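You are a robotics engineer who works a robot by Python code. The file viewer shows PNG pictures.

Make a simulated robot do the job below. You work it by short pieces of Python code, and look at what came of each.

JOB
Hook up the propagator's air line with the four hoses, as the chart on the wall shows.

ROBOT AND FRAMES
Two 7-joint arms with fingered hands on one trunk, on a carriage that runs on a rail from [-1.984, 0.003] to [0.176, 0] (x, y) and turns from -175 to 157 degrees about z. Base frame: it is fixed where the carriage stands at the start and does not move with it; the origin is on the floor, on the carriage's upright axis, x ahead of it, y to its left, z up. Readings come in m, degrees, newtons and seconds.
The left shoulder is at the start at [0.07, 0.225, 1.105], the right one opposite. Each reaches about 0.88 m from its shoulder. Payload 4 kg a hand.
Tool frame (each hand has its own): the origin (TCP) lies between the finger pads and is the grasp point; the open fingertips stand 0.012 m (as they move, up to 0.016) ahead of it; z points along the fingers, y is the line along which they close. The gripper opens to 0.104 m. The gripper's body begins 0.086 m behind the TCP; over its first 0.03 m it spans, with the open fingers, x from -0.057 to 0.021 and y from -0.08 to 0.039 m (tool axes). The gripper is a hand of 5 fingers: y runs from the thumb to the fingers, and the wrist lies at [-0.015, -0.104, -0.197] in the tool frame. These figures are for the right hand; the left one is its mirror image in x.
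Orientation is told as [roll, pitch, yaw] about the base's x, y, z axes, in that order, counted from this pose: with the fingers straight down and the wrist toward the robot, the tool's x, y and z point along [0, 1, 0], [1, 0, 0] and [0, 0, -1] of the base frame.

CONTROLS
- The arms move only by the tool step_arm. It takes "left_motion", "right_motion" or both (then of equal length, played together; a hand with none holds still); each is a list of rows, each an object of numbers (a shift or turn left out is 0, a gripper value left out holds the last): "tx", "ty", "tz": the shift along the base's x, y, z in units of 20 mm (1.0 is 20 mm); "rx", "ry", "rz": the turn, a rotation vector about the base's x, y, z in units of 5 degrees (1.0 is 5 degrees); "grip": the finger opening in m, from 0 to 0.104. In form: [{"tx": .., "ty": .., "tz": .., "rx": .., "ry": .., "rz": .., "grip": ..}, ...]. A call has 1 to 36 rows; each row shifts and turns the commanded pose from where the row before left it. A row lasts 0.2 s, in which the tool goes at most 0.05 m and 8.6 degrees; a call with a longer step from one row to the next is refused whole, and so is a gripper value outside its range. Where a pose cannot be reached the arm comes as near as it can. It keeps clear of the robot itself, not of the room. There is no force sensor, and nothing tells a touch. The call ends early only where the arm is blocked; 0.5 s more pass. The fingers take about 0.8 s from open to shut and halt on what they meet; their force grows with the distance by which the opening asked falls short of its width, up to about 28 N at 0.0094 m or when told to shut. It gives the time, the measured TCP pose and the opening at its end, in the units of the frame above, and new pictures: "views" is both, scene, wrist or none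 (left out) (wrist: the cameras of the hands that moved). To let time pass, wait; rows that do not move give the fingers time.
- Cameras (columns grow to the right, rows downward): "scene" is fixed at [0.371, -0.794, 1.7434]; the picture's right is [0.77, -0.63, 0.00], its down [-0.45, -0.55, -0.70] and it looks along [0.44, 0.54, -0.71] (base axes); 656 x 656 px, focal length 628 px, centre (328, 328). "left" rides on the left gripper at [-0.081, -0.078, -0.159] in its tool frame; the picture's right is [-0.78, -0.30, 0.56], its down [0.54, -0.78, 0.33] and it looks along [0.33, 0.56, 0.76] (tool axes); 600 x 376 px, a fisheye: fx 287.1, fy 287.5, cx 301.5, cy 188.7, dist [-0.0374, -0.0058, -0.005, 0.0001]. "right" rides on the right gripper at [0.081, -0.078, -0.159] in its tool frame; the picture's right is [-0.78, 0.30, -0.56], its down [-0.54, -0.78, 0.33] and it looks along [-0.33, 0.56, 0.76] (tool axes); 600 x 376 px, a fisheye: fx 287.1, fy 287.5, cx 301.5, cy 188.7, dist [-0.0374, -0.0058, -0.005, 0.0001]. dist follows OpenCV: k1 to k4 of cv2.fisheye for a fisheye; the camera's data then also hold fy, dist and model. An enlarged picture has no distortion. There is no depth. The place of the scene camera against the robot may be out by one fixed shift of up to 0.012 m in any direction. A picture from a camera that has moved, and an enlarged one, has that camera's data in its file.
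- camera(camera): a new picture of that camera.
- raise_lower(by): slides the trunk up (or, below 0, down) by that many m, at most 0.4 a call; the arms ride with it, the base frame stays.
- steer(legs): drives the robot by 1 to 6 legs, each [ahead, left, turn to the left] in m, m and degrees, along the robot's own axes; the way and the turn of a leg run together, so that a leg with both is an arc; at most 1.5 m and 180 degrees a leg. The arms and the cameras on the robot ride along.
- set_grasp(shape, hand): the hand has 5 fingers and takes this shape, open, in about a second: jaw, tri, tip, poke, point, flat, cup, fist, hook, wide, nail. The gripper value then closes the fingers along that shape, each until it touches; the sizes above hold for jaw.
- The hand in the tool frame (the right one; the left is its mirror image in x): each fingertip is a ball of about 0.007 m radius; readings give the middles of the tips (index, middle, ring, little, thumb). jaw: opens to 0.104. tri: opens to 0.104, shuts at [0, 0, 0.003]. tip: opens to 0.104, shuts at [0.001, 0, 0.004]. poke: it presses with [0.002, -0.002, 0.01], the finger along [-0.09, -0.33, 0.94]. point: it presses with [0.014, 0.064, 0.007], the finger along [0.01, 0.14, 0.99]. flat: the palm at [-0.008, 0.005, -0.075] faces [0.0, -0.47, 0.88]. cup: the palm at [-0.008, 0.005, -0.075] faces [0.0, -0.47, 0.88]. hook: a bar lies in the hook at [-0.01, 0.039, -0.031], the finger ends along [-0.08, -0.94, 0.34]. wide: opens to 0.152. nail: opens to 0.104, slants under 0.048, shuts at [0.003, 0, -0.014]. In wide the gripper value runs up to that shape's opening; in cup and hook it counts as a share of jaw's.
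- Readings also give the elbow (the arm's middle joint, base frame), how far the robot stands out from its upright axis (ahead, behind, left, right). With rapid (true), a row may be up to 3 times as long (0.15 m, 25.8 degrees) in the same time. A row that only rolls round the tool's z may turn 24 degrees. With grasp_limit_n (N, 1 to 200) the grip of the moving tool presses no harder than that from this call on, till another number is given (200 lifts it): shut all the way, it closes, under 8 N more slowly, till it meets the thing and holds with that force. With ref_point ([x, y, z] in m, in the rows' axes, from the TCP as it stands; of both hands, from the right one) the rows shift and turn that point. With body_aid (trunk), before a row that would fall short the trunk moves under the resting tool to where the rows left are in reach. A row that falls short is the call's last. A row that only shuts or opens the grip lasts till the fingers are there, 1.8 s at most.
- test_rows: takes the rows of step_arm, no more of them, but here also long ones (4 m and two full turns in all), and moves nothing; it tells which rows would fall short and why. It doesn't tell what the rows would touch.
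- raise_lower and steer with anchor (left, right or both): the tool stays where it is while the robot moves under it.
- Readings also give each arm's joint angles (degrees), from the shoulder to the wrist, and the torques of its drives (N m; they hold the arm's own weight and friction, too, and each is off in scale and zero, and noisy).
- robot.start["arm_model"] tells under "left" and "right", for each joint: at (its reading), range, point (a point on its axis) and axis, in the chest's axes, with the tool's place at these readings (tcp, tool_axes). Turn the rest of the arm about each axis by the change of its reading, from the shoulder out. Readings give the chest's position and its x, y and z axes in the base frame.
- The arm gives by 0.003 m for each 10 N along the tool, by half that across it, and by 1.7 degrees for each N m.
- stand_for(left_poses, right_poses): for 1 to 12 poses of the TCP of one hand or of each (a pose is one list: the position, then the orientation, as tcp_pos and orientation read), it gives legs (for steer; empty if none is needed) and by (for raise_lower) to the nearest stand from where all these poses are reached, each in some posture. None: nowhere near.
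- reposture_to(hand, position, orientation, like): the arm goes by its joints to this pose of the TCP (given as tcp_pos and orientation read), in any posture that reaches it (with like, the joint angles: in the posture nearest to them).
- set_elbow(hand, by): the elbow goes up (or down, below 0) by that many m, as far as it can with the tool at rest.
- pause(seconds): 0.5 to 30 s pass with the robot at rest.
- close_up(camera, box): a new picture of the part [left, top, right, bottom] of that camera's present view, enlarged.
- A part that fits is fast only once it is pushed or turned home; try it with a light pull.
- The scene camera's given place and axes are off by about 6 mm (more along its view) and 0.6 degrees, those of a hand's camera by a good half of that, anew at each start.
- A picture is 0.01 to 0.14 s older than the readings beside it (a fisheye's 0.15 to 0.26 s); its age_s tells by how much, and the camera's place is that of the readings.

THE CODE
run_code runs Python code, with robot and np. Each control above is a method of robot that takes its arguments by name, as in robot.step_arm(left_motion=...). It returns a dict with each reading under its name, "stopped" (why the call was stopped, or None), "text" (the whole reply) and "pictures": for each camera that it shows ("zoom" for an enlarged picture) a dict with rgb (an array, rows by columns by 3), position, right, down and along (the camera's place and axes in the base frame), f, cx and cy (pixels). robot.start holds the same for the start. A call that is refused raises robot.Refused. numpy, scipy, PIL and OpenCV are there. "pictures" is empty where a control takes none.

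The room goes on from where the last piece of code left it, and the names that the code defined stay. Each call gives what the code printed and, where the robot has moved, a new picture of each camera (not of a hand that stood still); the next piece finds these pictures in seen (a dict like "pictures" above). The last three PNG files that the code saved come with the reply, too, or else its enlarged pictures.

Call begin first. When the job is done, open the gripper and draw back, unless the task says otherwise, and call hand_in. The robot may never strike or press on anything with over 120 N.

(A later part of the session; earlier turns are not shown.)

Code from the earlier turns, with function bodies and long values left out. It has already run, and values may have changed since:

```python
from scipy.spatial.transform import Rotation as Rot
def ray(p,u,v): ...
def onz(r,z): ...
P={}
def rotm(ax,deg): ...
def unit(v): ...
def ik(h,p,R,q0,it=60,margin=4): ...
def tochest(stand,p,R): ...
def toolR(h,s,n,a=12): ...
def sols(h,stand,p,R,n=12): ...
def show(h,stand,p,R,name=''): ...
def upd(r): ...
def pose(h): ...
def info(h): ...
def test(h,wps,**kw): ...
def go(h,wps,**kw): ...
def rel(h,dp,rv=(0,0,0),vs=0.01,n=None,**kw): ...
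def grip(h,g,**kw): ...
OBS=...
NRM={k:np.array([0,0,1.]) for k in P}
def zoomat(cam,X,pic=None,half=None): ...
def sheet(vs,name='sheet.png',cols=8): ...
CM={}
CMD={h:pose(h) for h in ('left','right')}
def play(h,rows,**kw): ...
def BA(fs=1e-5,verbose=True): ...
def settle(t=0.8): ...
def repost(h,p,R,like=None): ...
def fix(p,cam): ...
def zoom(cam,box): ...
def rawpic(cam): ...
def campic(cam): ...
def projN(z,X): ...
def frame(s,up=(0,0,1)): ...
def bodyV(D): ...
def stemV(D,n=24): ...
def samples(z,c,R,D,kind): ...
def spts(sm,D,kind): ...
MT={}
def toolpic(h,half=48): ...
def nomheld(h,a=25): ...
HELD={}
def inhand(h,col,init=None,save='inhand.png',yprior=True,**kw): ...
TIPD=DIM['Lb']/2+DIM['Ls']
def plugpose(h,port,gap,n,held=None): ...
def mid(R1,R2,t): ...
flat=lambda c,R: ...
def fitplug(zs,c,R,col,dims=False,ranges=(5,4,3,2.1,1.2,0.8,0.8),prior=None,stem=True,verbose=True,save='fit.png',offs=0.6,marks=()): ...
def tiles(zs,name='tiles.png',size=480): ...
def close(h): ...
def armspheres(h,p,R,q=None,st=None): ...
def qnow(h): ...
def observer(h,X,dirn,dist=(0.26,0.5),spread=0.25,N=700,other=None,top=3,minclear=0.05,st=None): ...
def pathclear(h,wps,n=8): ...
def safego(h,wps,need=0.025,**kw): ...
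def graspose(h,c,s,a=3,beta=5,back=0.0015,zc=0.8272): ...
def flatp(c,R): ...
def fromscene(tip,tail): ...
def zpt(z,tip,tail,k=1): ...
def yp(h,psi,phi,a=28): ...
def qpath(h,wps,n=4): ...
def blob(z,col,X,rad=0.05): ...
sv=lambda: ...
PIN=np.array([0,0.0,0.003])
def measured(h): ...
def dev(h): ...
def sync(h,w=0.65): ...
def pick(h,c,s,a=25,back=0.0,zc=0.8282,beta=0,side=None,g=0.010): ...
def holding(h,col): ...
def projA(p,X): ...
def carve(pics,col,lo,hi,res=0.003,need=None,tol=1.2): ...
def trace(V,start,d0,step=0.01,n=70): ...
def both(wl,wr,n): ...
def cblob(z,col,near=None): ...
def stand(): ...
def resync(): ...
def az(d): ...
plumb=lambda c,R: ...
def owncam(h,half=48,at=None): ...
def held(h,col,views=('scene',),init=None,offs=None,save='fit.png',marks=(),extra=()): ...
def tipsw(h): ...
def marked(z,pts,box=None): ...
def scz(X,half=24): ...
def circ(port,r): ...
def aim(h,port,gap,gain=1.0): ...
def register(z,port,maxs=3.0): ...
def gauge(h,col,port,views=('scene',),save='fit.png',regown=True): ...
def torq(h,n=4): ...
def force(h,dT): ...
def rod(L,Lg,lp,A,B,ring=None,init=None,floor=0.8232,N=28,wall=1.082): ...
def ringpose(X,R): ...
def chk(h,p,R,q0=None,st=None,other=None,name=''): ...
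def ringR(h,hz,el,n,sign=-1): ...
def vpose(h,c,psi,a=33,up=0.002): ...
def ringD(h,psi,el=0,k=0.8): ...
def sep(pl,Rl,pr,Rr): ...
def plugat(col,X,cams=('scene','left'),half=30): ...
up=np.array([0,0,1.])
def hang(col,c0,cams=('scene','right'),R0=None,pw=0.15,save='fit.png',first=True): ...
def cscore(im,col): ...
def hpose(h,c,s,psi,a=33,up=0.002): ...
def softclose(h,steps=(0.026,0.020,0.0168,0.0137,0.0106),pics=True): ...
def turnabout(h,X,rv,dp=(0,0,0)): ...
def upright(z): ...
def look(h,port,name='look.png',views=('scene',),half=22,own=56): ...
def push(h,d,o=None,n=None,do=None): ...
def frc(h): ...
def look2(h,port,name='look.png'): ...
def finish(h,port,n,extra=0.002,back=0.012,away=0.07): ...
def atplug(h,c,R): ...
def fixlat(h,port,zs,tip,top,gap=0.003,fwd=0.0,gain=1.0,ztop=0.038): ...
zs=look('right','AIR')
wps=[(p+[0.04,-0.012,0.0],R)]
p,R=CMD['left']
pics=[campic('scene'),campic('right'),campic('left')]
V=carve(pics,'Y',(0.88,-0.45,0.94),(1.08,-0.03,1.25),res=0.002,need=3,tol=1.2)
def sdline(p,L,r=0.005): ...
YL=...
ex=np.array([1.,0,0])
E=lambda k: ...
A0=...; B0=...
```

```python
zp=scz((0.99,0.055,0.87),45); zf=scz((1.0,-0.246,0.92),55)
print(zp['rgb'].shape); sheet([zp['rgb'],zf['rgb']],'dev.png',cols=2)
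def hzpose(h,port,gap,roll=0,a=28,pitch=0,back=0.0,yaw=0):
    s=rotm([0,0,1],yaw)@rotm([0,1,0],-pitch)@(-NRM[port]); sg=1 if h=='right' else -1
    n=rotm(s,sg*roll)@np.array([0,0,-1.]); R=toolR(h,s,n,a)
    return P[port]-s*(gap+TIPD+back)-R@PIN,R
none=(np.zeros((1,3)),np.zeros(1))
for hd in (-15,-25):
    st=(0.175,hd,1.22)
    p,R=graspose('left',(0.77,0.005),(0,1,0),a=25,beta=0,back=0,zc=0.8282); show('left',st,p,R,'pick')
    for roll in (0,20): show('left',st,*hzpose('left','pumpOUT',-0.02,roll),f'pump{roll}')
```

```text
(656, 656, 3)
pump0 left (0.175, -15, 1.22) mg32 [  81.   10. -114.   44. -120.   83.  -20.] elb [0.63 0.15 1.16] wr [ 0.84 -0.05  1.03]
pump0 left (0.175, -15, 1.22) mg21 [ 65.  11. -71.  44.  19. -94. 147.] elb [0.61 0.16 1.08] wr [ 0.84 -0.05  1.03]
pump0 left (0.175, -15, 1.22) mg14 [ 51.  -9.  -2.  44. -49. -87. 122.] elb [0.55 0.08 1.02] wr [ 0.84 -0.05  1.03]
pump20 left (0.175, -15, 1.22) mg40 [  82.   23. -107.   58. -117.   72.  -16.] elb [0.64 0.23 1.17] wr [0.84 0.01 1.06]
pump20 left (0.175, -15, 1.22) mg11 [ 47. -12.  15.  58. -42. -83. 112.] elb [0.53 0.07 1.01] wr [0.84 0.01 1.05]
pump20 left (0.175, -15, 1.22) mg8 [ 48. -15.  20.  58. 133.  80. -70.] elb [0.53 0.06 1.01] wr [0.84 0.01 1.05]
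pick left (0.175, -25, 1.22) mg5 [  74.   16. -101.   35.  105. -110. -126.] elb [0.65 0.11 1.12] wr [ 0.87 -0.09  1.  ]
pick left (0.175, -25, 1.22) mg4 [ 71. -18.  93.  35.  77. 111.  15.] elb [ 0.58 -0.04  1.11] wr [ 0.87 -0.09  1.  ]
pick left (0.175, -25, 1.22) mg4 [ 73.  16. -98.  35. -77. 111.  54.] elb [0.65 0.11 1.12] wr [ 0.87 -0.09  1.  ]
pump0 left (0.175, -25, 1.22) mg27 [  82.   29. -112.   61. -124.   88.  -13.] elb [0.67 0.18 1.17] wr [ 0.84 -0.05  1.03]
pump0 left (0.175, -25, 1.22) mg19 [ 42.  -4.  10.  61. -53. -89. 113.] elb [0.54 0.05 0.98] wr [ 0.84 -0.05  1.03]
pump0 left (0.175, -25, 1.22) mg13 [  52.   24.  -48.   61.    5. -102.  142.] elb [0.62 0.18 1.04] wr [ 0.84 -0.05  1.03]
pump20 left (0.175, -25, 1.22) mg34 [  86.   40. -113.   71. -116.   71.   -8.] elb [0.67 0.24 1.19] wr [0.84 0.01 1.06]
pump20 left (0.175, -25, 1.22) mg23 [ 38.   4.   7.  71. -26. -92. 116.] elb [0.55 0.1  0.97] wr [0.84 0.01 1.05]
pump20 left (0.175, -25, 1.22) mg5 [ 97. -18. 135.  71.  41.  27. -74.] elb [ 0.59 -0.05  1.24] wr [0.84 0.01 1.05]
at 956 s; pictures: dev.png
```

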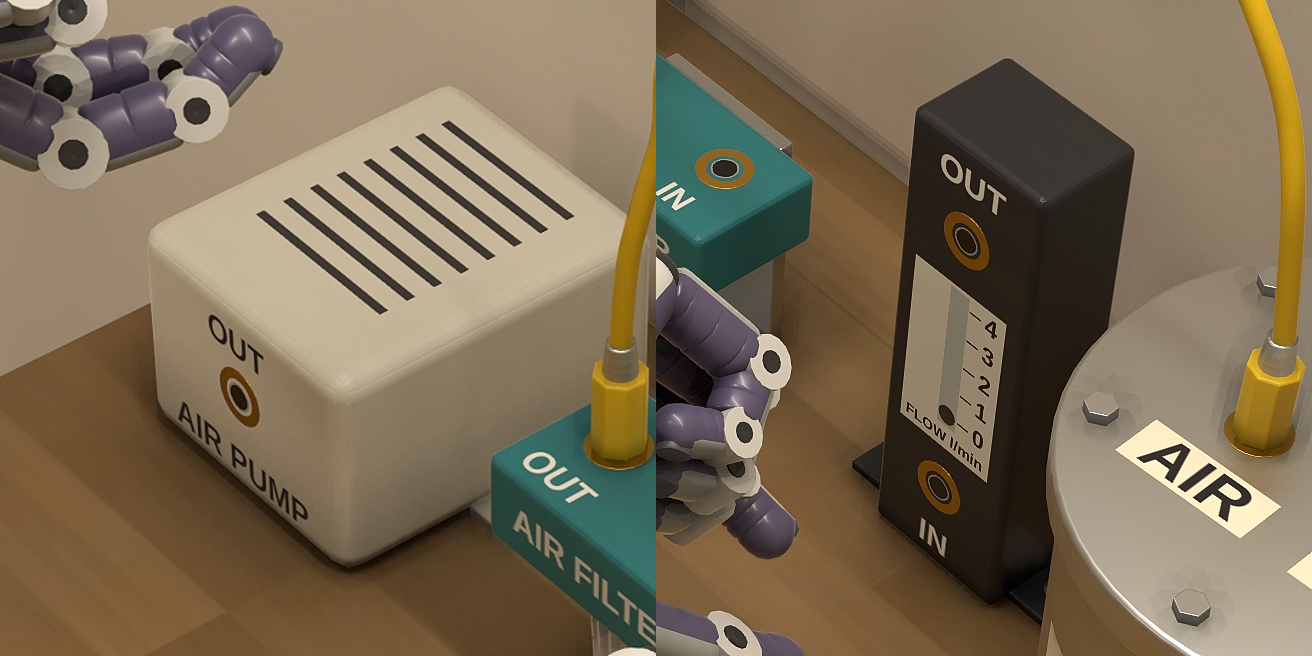

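```python
def dirz(z,a,b,h):
    d=onz(ray(z,*b),h)-onz(ray(z,*a),h); return round(np.degrees(np.arctan2(d[1],d[0])),1)
print('pump slots',dirz(zp,(261,212),(383,313),0.89),dirz(zp,(447,122),(570,217),0.89),dirz(zp,(261,212),(447,122),0.89),dirz(zp,(383,313),(570,217),0.89))
print('flow',dirz(zf,(917-656,108),(1043-656,200),1.0),dirz(zf,(1043-656,200),(1133-656,152),1.0),dirz(zf,(917-656,108),(1005-656,58),1.0),dirz(zf,(901-656,411),(986-656,482),0.88))
for hd in (-25,-35,0,20):
    st=(0.175,hd,1.22)
    for a in (25,15):
        p,R=graspose('left',(0.77,0.005),(0,1,0),a=a,beta=0,back=0,zc=0.8282); show('left',st,p,R,f'Lpick{a}')
for hd in (20,30):
  for zc in (1.22,1.15):
    st=(0.175,hd,zc)
    show('right',st,*graspose('right',(0.77,0.005),(0,1,0),a=25,beta=0,back=0,zc=0.8282),'Rpick')
    for roll in (0,20): show('right',st,*hzpose('right','pumpOUT',-0.02,roll),f'Rpump{roll}')
```

```text
pump slots -90.6 -90.3 -0.2 0.4
flow -89.0 -2.8 0.0 -90.5
Lpick25 left (0.175, -25, 1.22) mg7 [  76.   15. -109.   35.  112. -108. -127.] elb [0.65 0.1  1.13] wr [ 0.87 -0.09  1.  ]
Lpick25 left (0.175, -25, 1.22) mg6 [ 78. -17. 116.  35.  57. 104.  18.] elb [ 0.59 -0.03  1.14] wr [ 0.87 -0.09  1.  ]
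Lpick25 left (0.175, -25, 1.22) mg4 [ 73.  16. -98.  35. -77. 111.  54.] elb [0.65 0.11 1.12] wr [ 0.87 -0.09  1.  ]
Lpick15 left (0.175, -25, 1.22) mg6 [ 84. -17. 125.  46.  55.  98.   8.] elb [ 0.59 -0.04  1.17] wr [ 0.87 -0.06  1.02]
Lpick15 left (0.175, -25, 1.22) mg5 [ 68.  23. -82.  46. -85. 110.  54.] elb [0.65 0.15 1.1 ] wr [ 0.87 -0.06  1.02]
Lpick25 left (0.175, -35, 1.22) mg11 [  75.   35. -104.   54.  111. -104. -118.] elb [0.69 0.13 1.14] wr [ 0.87 -0.09  1.  ]
Lpick25 left (0.175, -35, 1.22) mg9 [  73.   36. -100.   54.  -72.  106.   62.] elb [0.69 0.14 1.13] wr [ 0.87 -0.09  1.  ]
Lpick25 left (0.175, -35, 1.22) mg6 [ 69. -17.  91.  54.  78. 109.   3.] elb [ 0.57 -0.1   1.1 ] wr [ 0.87 -0.09  1.  ]
Lpick15 left (0.175, -35, 1.22) mg10 [ 66.  42. -84.  61. -78. 105.  60.] elb [0.68 0.18 1.12] wr [ 0.87 -0.06  1.02]
Lpick15 left (0.175, -35, 1.22) mg9 [ 84. -14. 119.  61.  61.  95.  -2.] elb [ 0.6  -0.1   1.17] wr [ 0.87 -0.06  1.02]
Lpick15 left (0.175, -35, 1.22) mg9 [  66.   42.  -83.   61.  101. -106. -120.] elb [0.68 0.18 1.11] wr [ 0.87 -0.06  1.02]
Rpick right (0.175, 20, 1.22) mg36 [ 28.  49. -49. 108.  23. -56.  83.] elb [ 0.52 -0.38  1.02] wr [ 0.67 -0.09  1.  ]
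Rpick right (0.175, 20, 1.22) mg14 [  9.  -9.  12. 108.   6. -74.  14.] elb [ 0.37 -0.12  0.89] wr [ 0.67 -0.09  1.  ]
Rpick right (0.175, 20, 1.22) mg7 [  44.   55.  -71.  108. -157.   51.  -83.] elb [ 0.55 -0.39  1.07] wr [ 0.67 -0.09  1.  ]
Rpump0 right (0.175, 20, 1.22) mg16 [  77.   -5. -121.   18. -109.   82.  -26.] elb [ 0.61 -0.03  1.14] wr [0.84 0.16 1.03]
Rpump0 right (0.175, 20, 1.22) mg16 [ 69.  -5. -66.  18.  15. -88. 147.] elb [ 0.6  -0.04  1.11] wr [0.84 0.16 1.03]
Rpump0 right (0.175, 20, 1.22) mg4 [ 67. -19.  45.  18.  85.  78. -45.] elb [0.57 0.01 1.1 ] wr [0.84 0.16 1.03]
Rpump20 right (0.175, 20, 1.22) mg37 [  82.   14. -109.   48. -113.   74.  -13.] elb [ 0.65 -0.14  1.17] wr [0.84 0.09 1.05]
Rpump20 right (0.175, 20, 1.22) mg24 [ 55.   5. -35.  48.   2. -91. 143.] elb [ 0.6  -0.11  1.04] wr [0.84 0.09 1.05]
Rpump20 right (0.175, 20, 1.22) mg13 [ 69.  15. -76.  48.  40. -85. 159.] elb [ 0.64 -0.14  1.1 ] wr [0.84 0.09 1.05]
Rpick right (0.175, 20, 1.15) mg29 [  87.   57. -114.  115.   30.  -47.  116.] elb [ 0.6  -0.38  1.13] wr [ 0.67 -0.09  1.  ]
Rpick right (0.175, 20, 1.15) mg29 [ 14.  23. -11. 115.  20. -79.  50.] elb [ 0.45 -0.28  0.85] wr [ 0.67 -0.09  1.  ]
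Rpick right (0.175, 20, 1.15) mg9 [  18.   34.  -21.  115. -155.   74. -119.] elb [ 0.48 -0.33  0.89] wr [ 0.67 -0.09  1.  ]
Rpump0 right (0.175, 20, 1.15) mg19 [  80.    4.  -95.   35. -133.   96.  -27.] elb [ 0.63 -0.07  1.09] wr [0.84 0.16 1.03]
Rpump0 right (0.175, 20, 1.15) mg14 [  68.    0.  -53.   35.    4. -101.  141.] elb [ 0.61 -0.06  1.04] wr [0.84 0.16 1.03]
Rpump0 right (0.175, 20, 1.15) mg5 [ 62. -18.  15.  35. -67. -90. 124.] elb [0.56 0.01 1.01] wr [0.84 0.16 1.03]
Rpump20 right (0.175, 20, 1.15) mg15 [  57.    3.  -24.   55.   -7. -100.  135.] elb [ 0.6  -0.09  0.98] wr [0.84 0.09 1.05]
Rpump20 right (0.175, 20, 1.15) mg7 [ 55. -16.  14.  55. -46. -91. 118.] elb [ 0.55 -0.01  0.98] wr [0.84 0.09 1.05]
Rpump20 right (0.175, 20, 1.15) mg4 [ 56. -19.  21.  55. 127.  88. -65.] elb [0.54 0.01 0.98] wr [0.84 0.09 1.05]
Rpick right (0.175, 30, 1.22) mg29 [  1.  47. -17. 115.  21. -59.  74.] elb [ 0.49 -0.36  0.99] wr [ 0.67 -0.09  1.  ]
Rpick right (0.175, 30, 1.22) mg29 [ -1.   9.  12. 115.  15. -72.  31.] elb [ 0.39 -0.2   0.88] wr [ 0.67 -0.09  1.  ]
Rpump0 right (0.175, 30, 1.22) mg27 [  82.   18. -117.   48. -115.   88.  -12.] elb [ 0.67 -0.08  1.17] wr [0.84 0.16 1.03]
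Rpump0 right (0.175, 30, 1.22) mg17 [ 49.  -6.   8.  48. 125.  92. -56.] elb [0.56 0.   1.01] wr [0.84 0.16 1.03]
Rpump0 right (0.175, 30, 1.22) mg13 [ 50. -10.  17.  48. -64. -88. 122.] elb [0.55 0.02 1.02] wr [0.84 0.16 1.03]
Rpump20 right (0.175, 30, 1.22) mg34 [  77.   33.  -98.   64. -123.   81.   -8.] elb [ 0.68 -0.16  1.15] wr [0.84 0.09 1.05]
Rpump20 right (0.175, 30, 1.22) mg13 [ 57.  29. -57.  64.  29. -94. 159.] elb [ 0.65 -0.16  1.06] wr [0.84 0.09 1.05]
Rpump20 right (0.175, 30, 1.22) mg13 [ 45. -10.  24.  64. 132.  86. -65.] elb [0.54 0.01 1.  ] wr [0.84 0.09 1.05]
Rpick right (0.175, 30, 1.15) mg22 [  6.  52. -15. 122.  28. -68.  75.] elb [ 0.52 -0.37  0.94] wr [ 0.67 -0.09  1.  ]
Rpick right (0.175, 30, 1.15) mg14 [ 12.  -9.  26. 122.   6. -89.  11.] elb [ 0.4  -0.08  0.82] wr [ 0.67 -0.09  1.  ]
Rpump0 right (0.175, 30, 1.15) mg17 [  85.   24. -105.   56. -123.   98.  -15.] elb [ 0.68 -0.1   1.12] wr [0.84 0.16 1.03]
Rpump0 right (0.175, 30, 1.15) mg8 [ 54. -15.  24.  56. 108.  91. -67.] elb [0.55 0.05 0.97] wr [0.84 0.16 1.03]
Rpump0 right (0.175, 30, 1.15) mg7 [ 55. -16.  28.  56. -76. -89. 112.] elb [0.55 0.05 0.97] wr [0.84 0.16 1.03]
Rpump20 right (0.175, 30, 1.15) mg25 [  81.   36.  -91.   69. -123.   90.  -10.] elb [ 0.69 -0.18  1.1 ] wr [0.84 0.09 1.05]
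Rpump20 right (0.175, 30, 1.15) mg17 [ 48.  -5.  13.  69. 140.  98. -65.] elb [ 0.56 -0.    0.94] wr [0.84 0.09 1.05]
Rpump20 right (0.175, 30, 1.15) mg14 [ 49.  -9.  19.  69. -46. -96. 112.] elb [0.56 0.01 0.94] wr [0.84 0.09 1.05]
at 956 s; pictures: none, as the robot has not moved
```

```python
assert safego('left',[(np.array([0.74,0.02,1.17]),CMD['left'][1])],vs=0.025)
assert safego('right',[(np.array([0.72,-0.38,1.06]),CMD['right'][1])],vs=0.025)
r=upd(robot.steer(legs=[[0,0,32.3]])); resync()
pg,Rg=graspose('right',(0.77,0.005),(0,1,0),a=25,beta=0,back=0,zc=0.8282)
for mg,q in sols('right',stand(),pg+[0,0,0.12],Rg,n=30): print(round(mg),np.round(q))
```

```text
path ((0.151, 'tcp', 'yellow'), 0.188, 0.0) reach
path ((0.104, 'tcp', 'prop'), 0.285, 0.0) reach
left [0.6423, 0.3206, 1.1719] [89.1, 62.2, -85.4] open 0.0644 q [101.5, 52.3, -93.3, 127.2, -121.6, 45.6, 84.3] elb [0.2121, 0.5617, 1.2658] chest [0.1748, 0.0005, 1.2243] 26.9
right [0.8386, -0.0282, 1.0602] [-48.9, -1.0, 83.3] open 0.0284 q [80.1, 77.1, -83.7, 122.2, 42.9, -43.1, -8.1] elb [0.5706, -0.416, 1.2097] chest [0.1748, 0.0005, 1.2243] 26.9
stand [ 0.175 27.021  1.224] [0.1754, -0.0006, 26.9]
21 [  93.   71. -113.  123.   35.  -51.  111.]
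21 [ 41.  68. -53. 123.  36. -62.  93.]
21 [ 12.  39.  -8. 123.  29. -82.  62.]
20 [ 14.   4.  13. 123.  12. -95.  28.]
20 [  30.   64.  -39.  123. -144.   66.  -93.]
20 [  89.   71. -108.  123. -144.   52.  -70.]
10 [ -56.  122.   27.  123. -151.   41.  -46.]
10 [-56. 122.  28. 123.  29. -41. 133.]
at 962 s; pictures: scene, right, left
```

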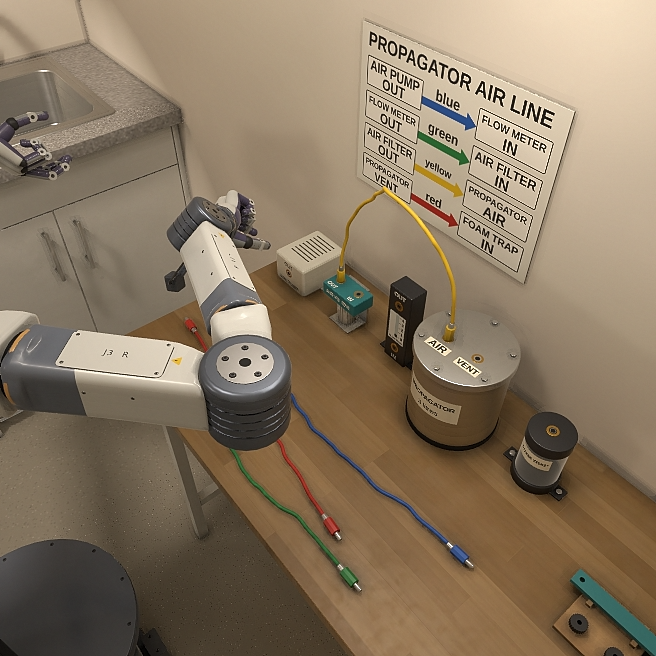

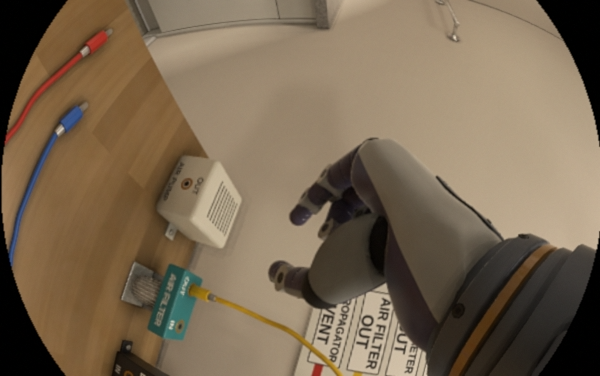

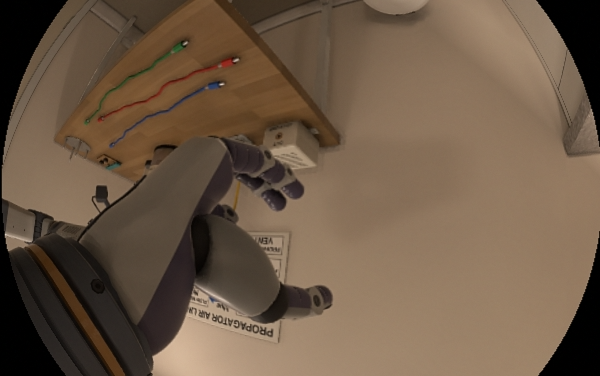

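```python
assert safego('right',[(np.array([0.76,-0.02,1.12]),CMD['right'][1])],vs=0.025)
repost('right',np.array([0.76,0.0,1.06]),Rg,like=[89,71,-108,123,-144,52,-70]); grip('right',0.03)
HELD['right']=(np.array([0.0,0,0.004]),Rg.T@frame([0,1,0]))
def bp(h,c,azm,pitch=0,roll=0,a=25):
    s=az(azm)*np.cos(np.radians(pitch))+up*np.sin(np.radians(pitch)); sg=1 if h=='right' else -1
    R=toolR(h,s,rotm(s,sg*roll)@np.array([0,0,-1.]),a); return np.array(c,float)-R@PIN,R
path=[(pg,Rg),bp('right',(0.785,0.018,0.838),78,6),bp('right',(0.825,0.04,0.845),48,8),bp('right',(0.875,0.053,0.852),16,8,5),bp('right',(0.915,0.0546,0.857),0,7,10),bp('right',(0.955,0.0546,0.86),0,0,10)]
qpath('right',path); print(pathclear('right',path[1:5])); print(test('right',path)['text'][:300])
```

```text
path ((0.161, 'tcp', 'yellow'), 0.252, 0.0) reach
right [0.7598, 0.0004, 1.0607] [25.0, 0.0, 0.2] open 0.0285 q [96.6, 75.1, -96.4, 128.2, -125.4, 63.2, -82.3] elb [0.5778, -0.4104, 1.2389] chest [0.1755, -0.0009, 1.2282] 26.9
  q [  50.   65.  -84.  112. -163.   47.  -68.] e 0.0007
  q [  28.   58.  -55.  112. -163.   57.  -67.] e 0.0276
  q [  70.   47. -104.  104. -160.   80.  -21.] e 0.0001
  q [  80.   30. -112.   83. -134.   87.   -1.] e 0.0000
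  q [  81.   24. -112.   66. -122.   85.    1.] e 0.0000
  q [  80.   19. -108.   47. -115.   83.  -16.] e 0.0000
((0.006, 'tcp', 'table'), 0.194, 0.0357)
right hand would fall short: row 7, 8, 9, 10, 11 (row 7: joint 5 at its end (1 is at the shoulder); short by 0.012 m and 7.0 degrees; another posture of the arm reaches the last pose; with body_aid the robot looks for a place from which the rows are in reach)
right fingertips at the last pose, as no
at 969 s; pictures: scene, right
```

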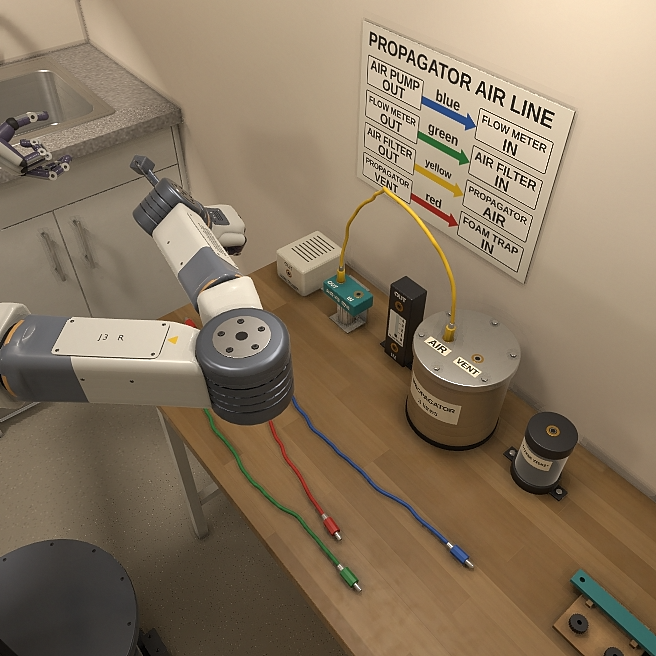

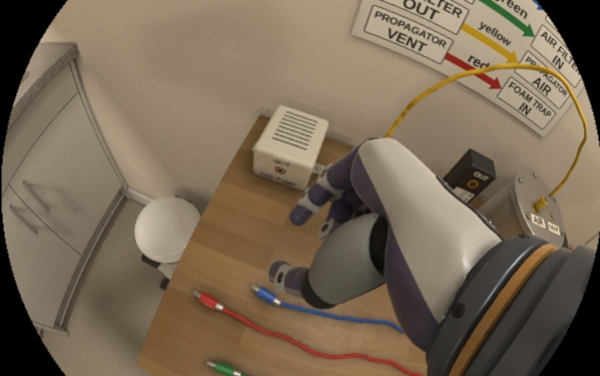

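```python
r=upd(robot.raise_lower(by=-0.08,anchor='both')); resync()
qpath('right',path); print(test('right',path)['text'][:300])
```

```text
left [0.642, 0.3203, 1.1721] [89.1, 62.2, -85.5] open 0.0644 q [109.7, 51.1, -88.8, 123.5, -106.7, 50.0, 77.8] elb [0.2105, 0.5566, 1.2288] chest [0.1752, 0.0002, 1.1515] 26.9
right [0.7599, 0.0005, 1.0608] [25.0, 0.0, 0.2] open 0.0285 q [104.4, 73.9, -89.9, 126.1, -112.7, 71.4, -88.3] elb [0.5837, -0.4093, 1.1831] chest [0.1752, 0.0002, 1.1515] 26.9
stand [ 0.175 27.021  1.152] [0.1754, -0.0006, 26.9]
  q [  65.   70.  -90.  120. -152.   52.  -72.] e 0.0001
  q [  53.   66.  -76.  120. -158.   61.  -60.] e 0.0001
  q [  69.   51.  -90.  112. -156.   87.  -31.] e 0.0001
  q [  88.   34. -110.   90. -129.   93.   -4.] e 0.0000
  q [  91.   27. -112.   73. -117.   90.    0.] e 0.0000
  q [  89.   22. -110.   55. -111.   88.  -16.] e 0.0000
every row is in reach
right fingertips at the last pose, as now bent (base frame): [[0.955, 0.033, 0.855], [0.927, 0.05, 0.902], [0.907, 0.054, 0.903], [0.895, 0.055, 0.904], [0.955, 0.077, 0.864]]
at 971 s; pictures: scene
```

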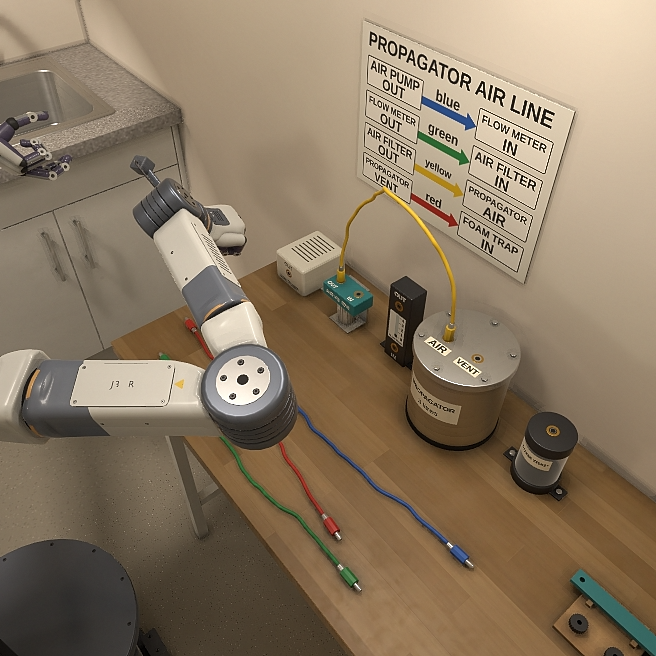

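```python
st=stand(); pr,Rr=path[-2]; qr,_=ik('right',*tochest(st,pr,Rr),np.array([91,27,-112,73,-117,90,0.]))
a1,r1=armspheres('right',pr,Rr,qr); qr2,_=ik('right',*tochest(st,pg,Rg),np.array([65,70,-90,120,-152,52,-72.])); a2,r2=armspheres('right',pg,Rg,qr2)
ob=observer('left',np.array([0.9,0.045,0.85]),[-0.45,0.85,0.2],dist=(0.3,0.45),N=1500,other=(np.r_[a1,a2],np.r_[r1,r2]),top=5)
```

```text
cost 0.90 [0.855 0.292 0.963] [  81.   10. -101.] q [ 65.  18. -63.  60. -55.  42.  18.] dir [-0.46  0.87  0.17] L 0.42 clear 0.163 other 0.081
cost 0.90 [0.833 0.269 0.97 ] [  71.   -2. -109.] q [ 69.  17. -66.  55. -45.  54.  27.] dir [-0.49  0.84  0.22] L 0.42 clear 0.160 other 0.068
cost 0.95 [0.884 0.252 0.953] [ 60.  -6. -94.] q [ 72.   9. -68.  48. -56.  43.  48.] dir [-0.51  0.82  0.27] L 0.37 clear 0.136 other 0.053
cost 0.95 [0.82  0.238 0.935] [  56.  -21. -106.] q [ 67.  12. -66.  47. -41.  60.  43.] dir [-0.57  0.8   0.19] L 0.40 clear 0.113 other 0.053
cost 0.95 [0.812 0.251 0.932] [  65.  -13. -115.] q [ 68.  12. -66.  44. -39.  67.  27.] dir [-0.52  0.84  0.13] L 0.41 clear 0.119 other 0.068
at 971 s; pictures: none, as the robot has not moved
```

```python
_,p,R,q,*_=ob[0]; assert safego('left',[(p,R)],vs=0.03,vr=6)
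assert safego('right',[(pg+[0,0,0.06],Rg)],vs=0.025); settle(0.8); sync('right'); sync('left'); info('right')
X=np.array([0.77,0.005,0.8275]); zr=zoomat('right',X,half=40); c,R=blob(zr,'b',X,rad=0.04); print(c,R[:,0])
zs=[zoomat('right',c,half=28),zoomat('left',c,half=24)]
cb,Rb,_=fitplug(zs,c,R,'b',prior=flatp)
```

```text
path ((0.163, 'pip1', 'table'), 0.231, 0.0) reach
path ((0.056, 'tcp', 'table'), 0.229, 0.0001) reach
right sync [-0.  -0.1 -1.1] [ 0.1  -0.02  0.16]
left sync [-1.5  0.1  0. ] [-0.08  0.03 -0.09]
right [0.7699, 0.0028, 0.8898] [25.1, 0.0, 0.1] open 0.0285 q [84.4, 72.4, -101.0, 123.7, -141.7, 54.0, -74.0] elb [0.5909, -0.3997, 1.1343] chest [0.1748, -0.0002, 1.1517] 26.9
Traceback (most recent call last):
  File "code153", line 4, in <module>
    X=np.array([0.77,0.005,0.8275]); zr=zoomat('right',X,half=40); c,R=blob(zr,'b',X,rad=0.04); print(c,R[:,0])
                                                                       ~~~~^^^^^^^^^^^^^^^^^^^
  File "code41", line 9, in blob
    k=1+stt[1:,4].argmax(); pts=np.stack([A[lab==k],B[lab==k]],-1); c=pts.mean(0)
        ~~~~~~~~~~~~~~~~^^
ValueError: attempt to get argmax of an empty sequence
at 977 s; pictures: scene, right, left, 1661_zoom.png
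```

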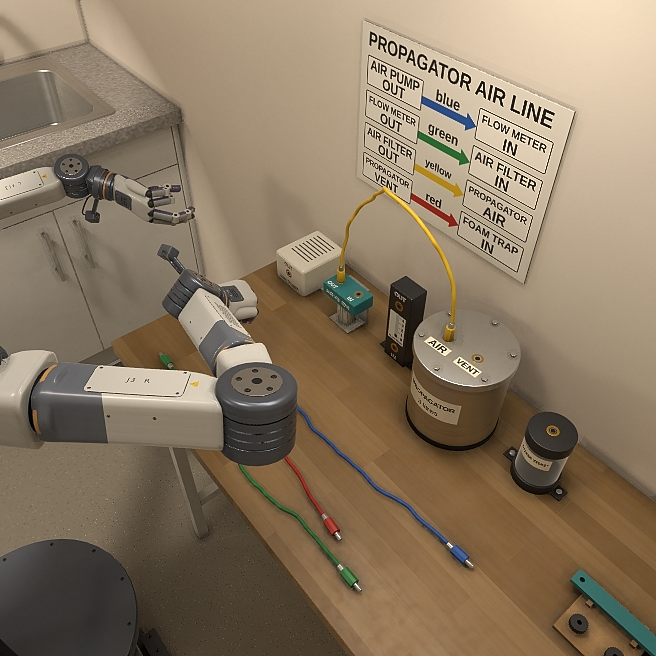

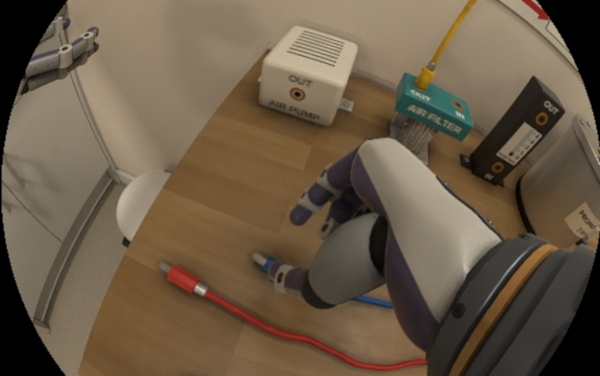

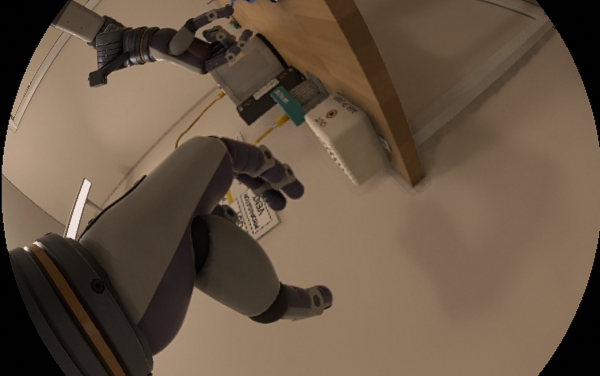

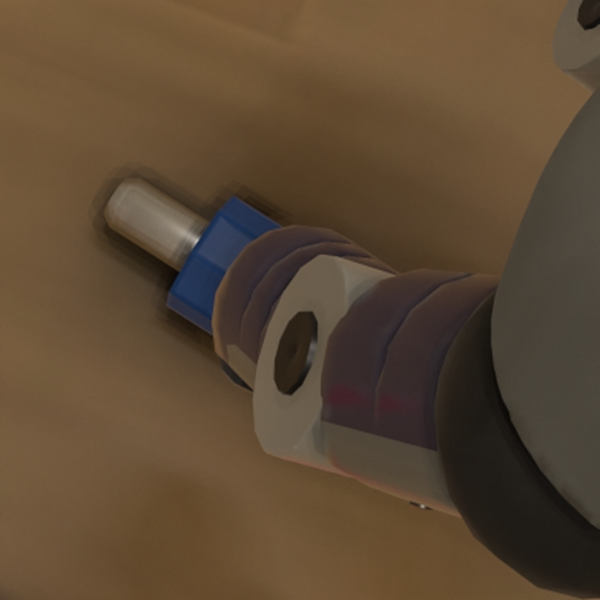

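```python
def aimcam(h,X,u,v):
    p,R=CMD[h]; c=p+R@MT[h][0]; Rc=R@MT[h][1]
    cam0=dict(CM[h][2]); cam0.update(position=np.zeros(3),right=np.array([1.,0,0]),down=np.array([0,1.,0]),along=np.array([0,0,1.]))
    d=Rc@ray(cam0,u,v)[1]; t=unit(np.array(X)-c); Q=Rot.align_vectors([t],[d])[0].as_matrix()
    return c+Q@(p-c),Q@R
assert safego('left',[aimcam('left',(0.86,0.03,0.84),375,100)],vs=0.03,vr=5)
rel('right',[-0.024,-0.004,0]); settle(0.8); sync('right'); sync('left')
zr=zoomat('right',X,half=40); c,R=blob(zr,'b',X,rad=0.04); print(c,R[:,0])
zs=[zoomat('right',c,half=28),zoomat('left',c,half=24)]
cb,Rb,_=fitplug(zs,c,R,'b',prior=flatp)
```

```text
path ((0.163, 'pip1', 'table'), 0.22, 0.0) reach
right sync [-0.2  0.5 -0.5] [0.   0.02 0.04]
left sync [ 1.1 -1.   0.4] [ 0.06 -0.24  0.17]
[0.7654 0.0061 0.8275] [0.2079 0.9781 0.    ]
plug b c [0.7645 0.0056 0.8274] s [ 0.2105  0.9772 -0.0264] up [-0.1688  0.0629  0.9836] n 168 med 0.10 off [[0.2, -0.9], [-0.3, -0.8]]
at 980 s; pictures: scene, right, left, fit.png
```

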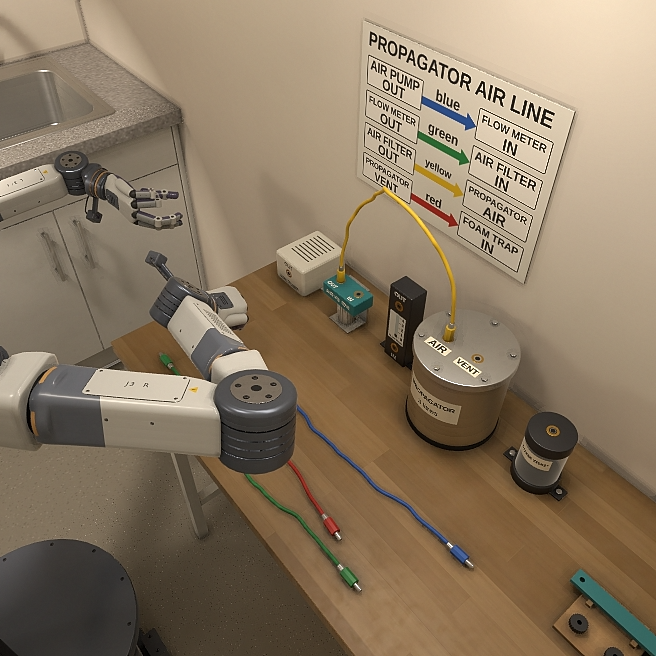

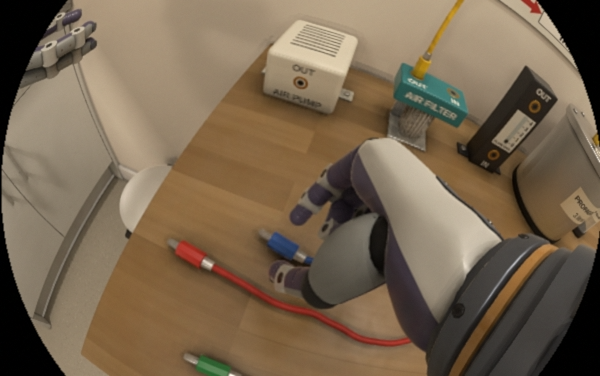

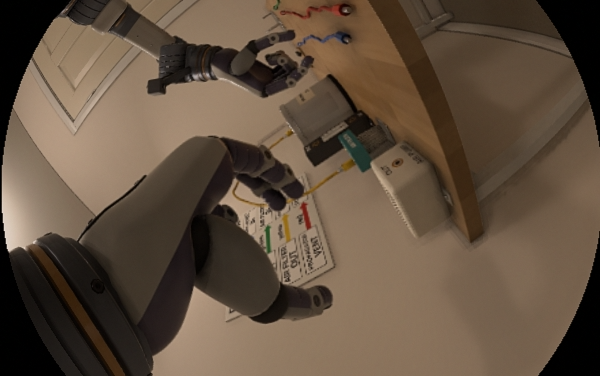

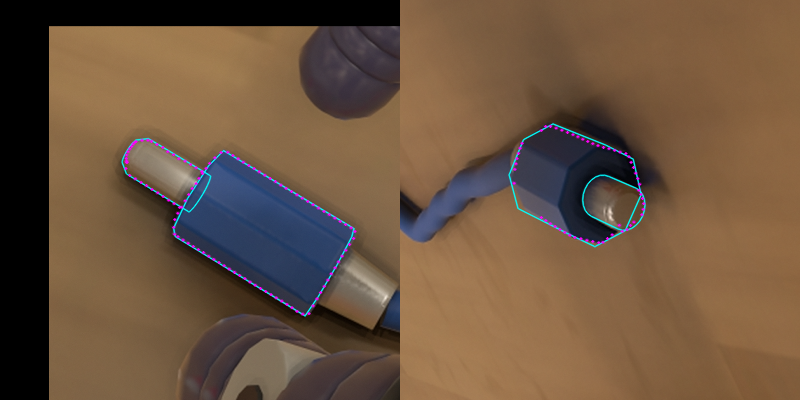

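```python
pg,Rg=pick('right',cb,Rb[:,0],a=25,back=0.0015,side='left')
s0=unit([Rb[0,0],Rb[1,0],0])
p1,R1=turnabout('right',cb,np.cross(s0,up)*5,[0,0,0.009]); go('right',[(p1,R1)],vs=0.003); settle(0.6); dev('right')
c,Rr=held('right','b',views=('left',))
```

```text
right sync [-0.3 -0.6 -0.3] [-0.   -0.11 -0.23]
right dev [-1.2  0.9  1.8] [ 0.02 -0.07 -0.19]
right dev [-0.7  0.4  1.4] [ 0.06 -0.14 -0.19]
[0.0016, 0.0129, 0.0042] [-0.0077, -0.0016, -0.0597] [0.0006, -0.0141, 0.0018] 0.014
right dev [-0.1  0.3  1.7] [-0.01 -0.07 -0.15]
plug b c [0.764  0.0052 0.8355] s [0.0117 0.9928 0.1191] up [-0.029  -0.1187  0.9925] n 136 med 0.14 off [[-0.2, -0.9], [-0.4, -0.7]] 
held c [ 0.1 -0.4  4.9] tilt 23.0 side -11.4 tip [0.7643 0.0312 0.8386]
at 992 s; pictures: scene, right, tiles.png, fit.png
```

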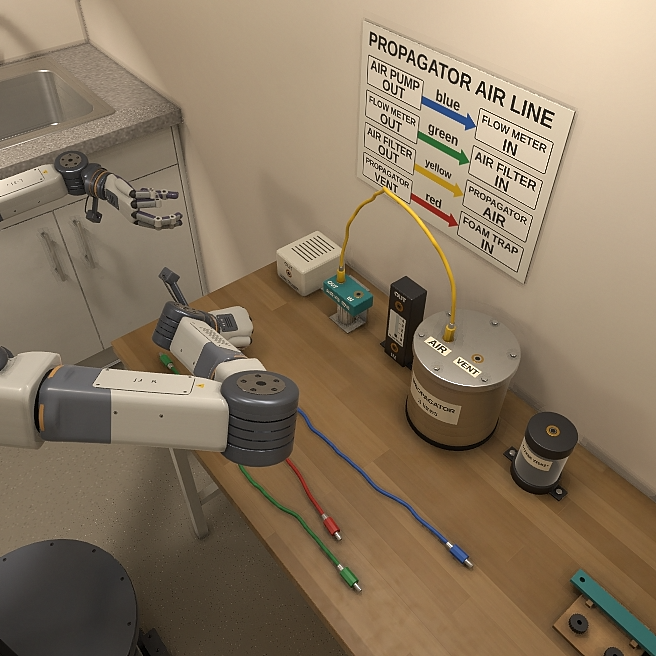

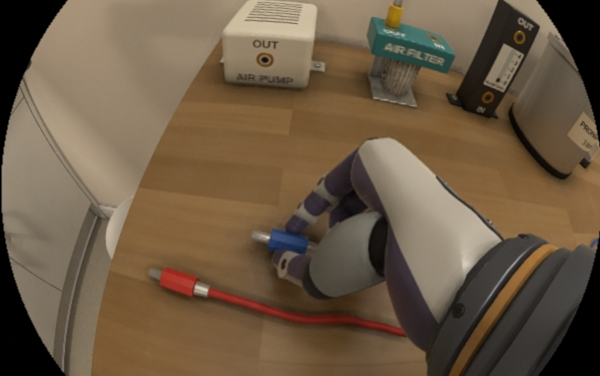

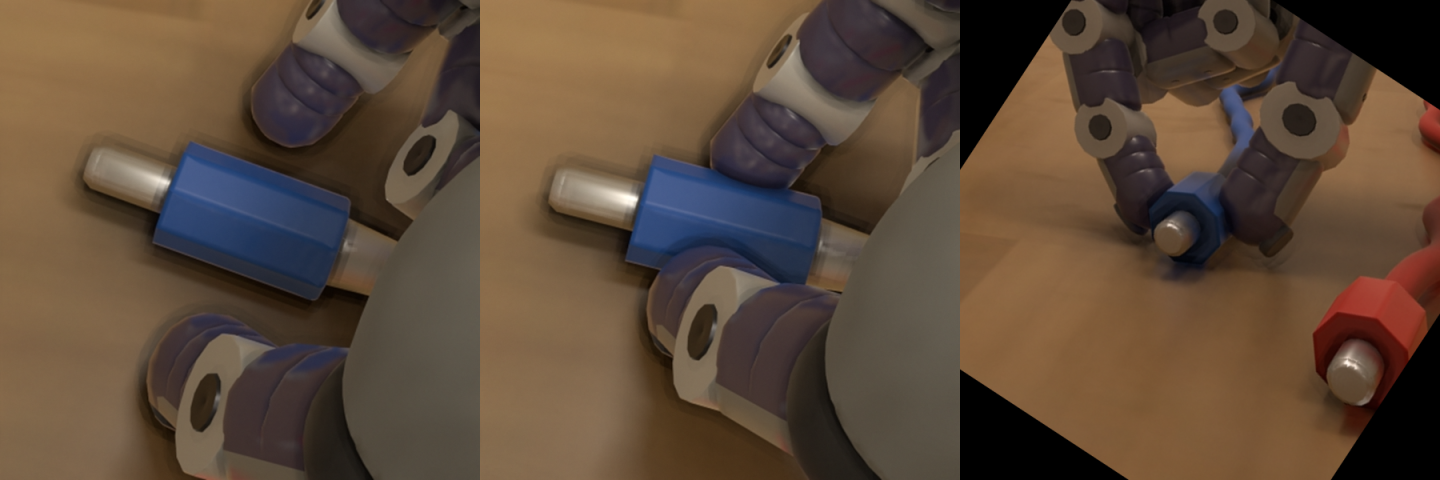

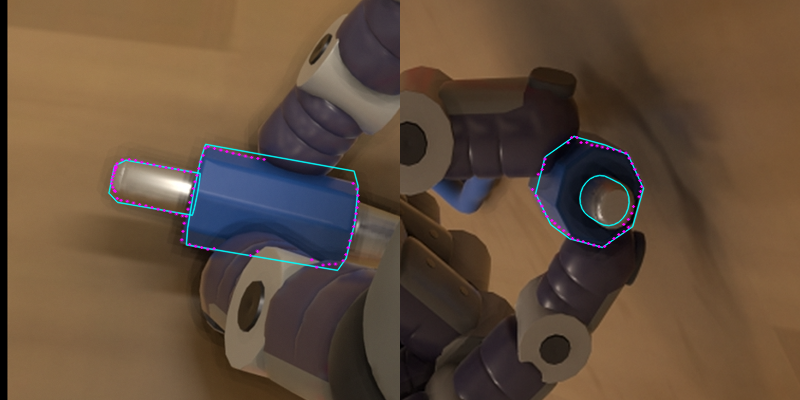

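```python
go('right',[(pg+[0,0,0.0005],Rg)],vs=0.003); play('right',[{'grip':0.0145},{},{'grip':0.02},{},{'grip':0.028},{},{}]); settle(0.6)
rel('right',[0,0,0.01]); settle(0.5)
zs=[zoomat('right',c,half=28),zoomat('left',c,half=24)]
cb,Rb,_=fitplug(zs,np.array([c[0],c[1],0.8275]),frame([Rr[0,0],Rr[1,0],0]),'b',prior=flatp,save='fit0.png')
s0=unit([Rb[0,0],Rb[1,0],0]); s0=unit(s0+az(89.3))
pg,Rg=pick('right',cb,s0,a=25,back=0.0015,side='left')
p1,R1=turnabout('right',cb,np.cross(s0,up)*5,[0,0,0.009]); go('right',[(p1,R1)],vs=0.003); settle(0.6); dev('right')
c,Rr=held('right','b',views=('left',))
```

```text
plug b c [0.7624 0.0059 0.8272] s [0.0231 0.9988 0.0424] up [ 0.0324 -0.0431  0.9985] n 131 med 0.07 off [[0.0, -0.5], [0.2, -0.6]] 
right sync [-0.7  0.3  2.5] [ 0.04  0.07 -0.14]
right dev [0.3 0.4 1. ] [ 0.07  0.16 -0.06]
right dev [-0.7  0.4  0.5] [ 0.14  0.08 -0.07]
[0.0006, 0.0125, 0.0037] [-0.0093, -0.002, -0.0586] [0.0003, -0.0125, 0.002] 0.0145
right dev [ 1.7  0.7 -0.9] [ 0.04 -0.06 -0.15]
plug b c [0.7612 0.0065 0.8344] s [-0.0037  0.9941  0.1082] up [-0.015  -0.1083  0.994 ] n 131 med 0.09 off [[0.3, -1.2], [-0.0, -0.9]] 
held c [ 0.5 -1.2  6.3] tilt 23.8 side -1.2 tip [0.7611 0.0325 0.8372]
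at 1008 s; pictures: scene, right, fit0.png, tiles.png, fit.png
```

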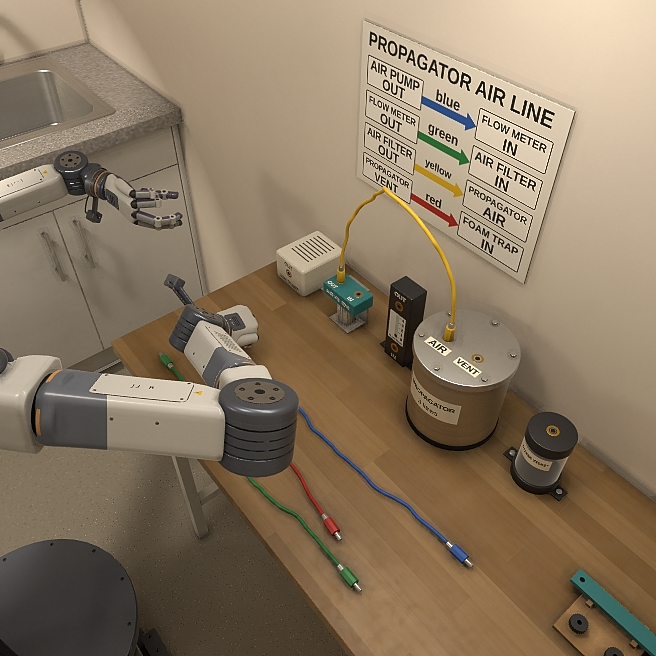

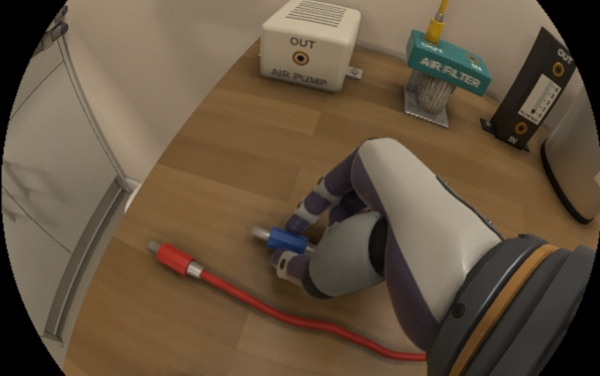

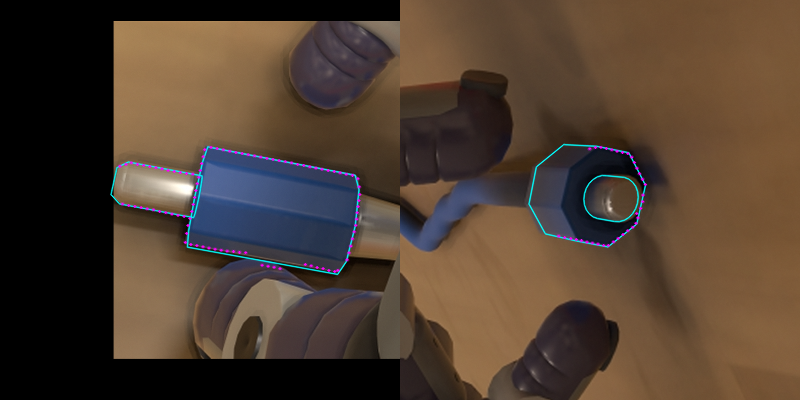

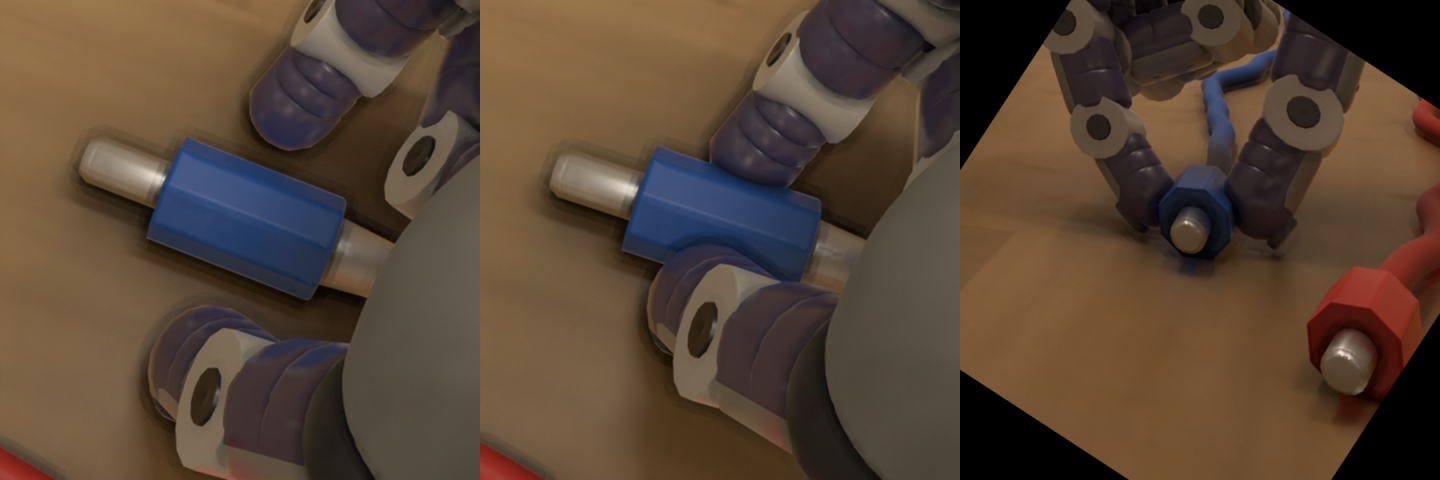

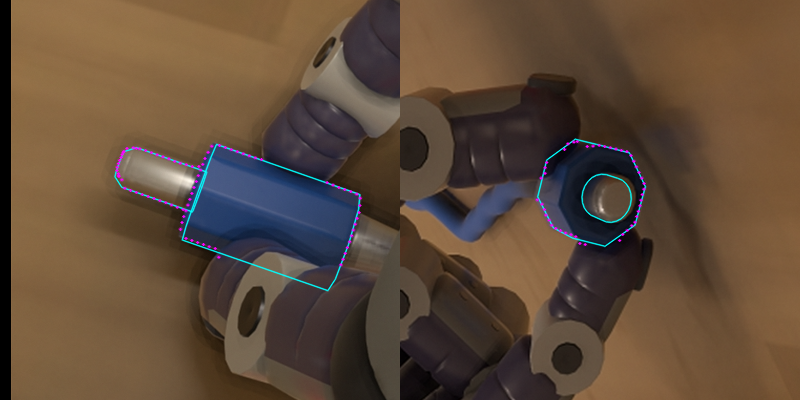

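```python
def bph(h,c,azm,pitch=0,roll=0):
    """tool pose that puts the held plug at c with this azimuth, nose-up pitch and roll of the hand"""
    s=az(azm)*np.cos(np.radians(pitch))+up*np.sin(np.radians(pitch)); sg=1 if h=='right' else -1
    n=rotm(s,sg*roll)@np.array([0,0,-1.]); n=unit(n-s*(n@s)); ch,Rh_=HELD[h]; sh=Rh_[:,0]; nh=unit(np.array([0,0,1.])-sh*sh[2])
    R=np.array([s,n,np.cross(s,n)]).T@np.array([sh,nh,np.cross(sh,nh)]); return np.array(c,float)-R@ch,R
path=[bph('right',(0.778,0.022,0.837),76,7),bph('right',(0.82,0.043,0.840),46,8),bph('right',(0.865,0.053,0.842),16,9),bph('right',(0.89,0.0546,0.845),2,9)]
t=test('right',path); assert 'every row is in reach' in t, t['text'][:400]
go('right',path,vs=0.007,vr=3.5); settle(0.6); info('right')
c,Rr=held('right','b',views=('left',))
```

```text
right [0.8869, 0.0525, 0.8494] [32.5, 1.0, -89.0] open 0.0119 q [80.3, 25.6, -98.3, 73.5, -131.1, 106.1, -4.1] elb [0.674, -0.1433, 1.0906] chest [0.173, -0.0001, 1.1466] 26.9
plug b c [0.8911 0.0533 0.8438] s [0.9435 0.2898 0.1607] up [-0.0772 -0.2794  0.9571] n 174 med 0.11 off [[-0.0, -0.2], [0.3, -0.2]] 
held c [0.7 0.2 7.9] tilt 23.4 side -16.1 tip [0.9158 0.0609 0.848 ]
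at 1016 s; pictures: scene, right, fit.png
```

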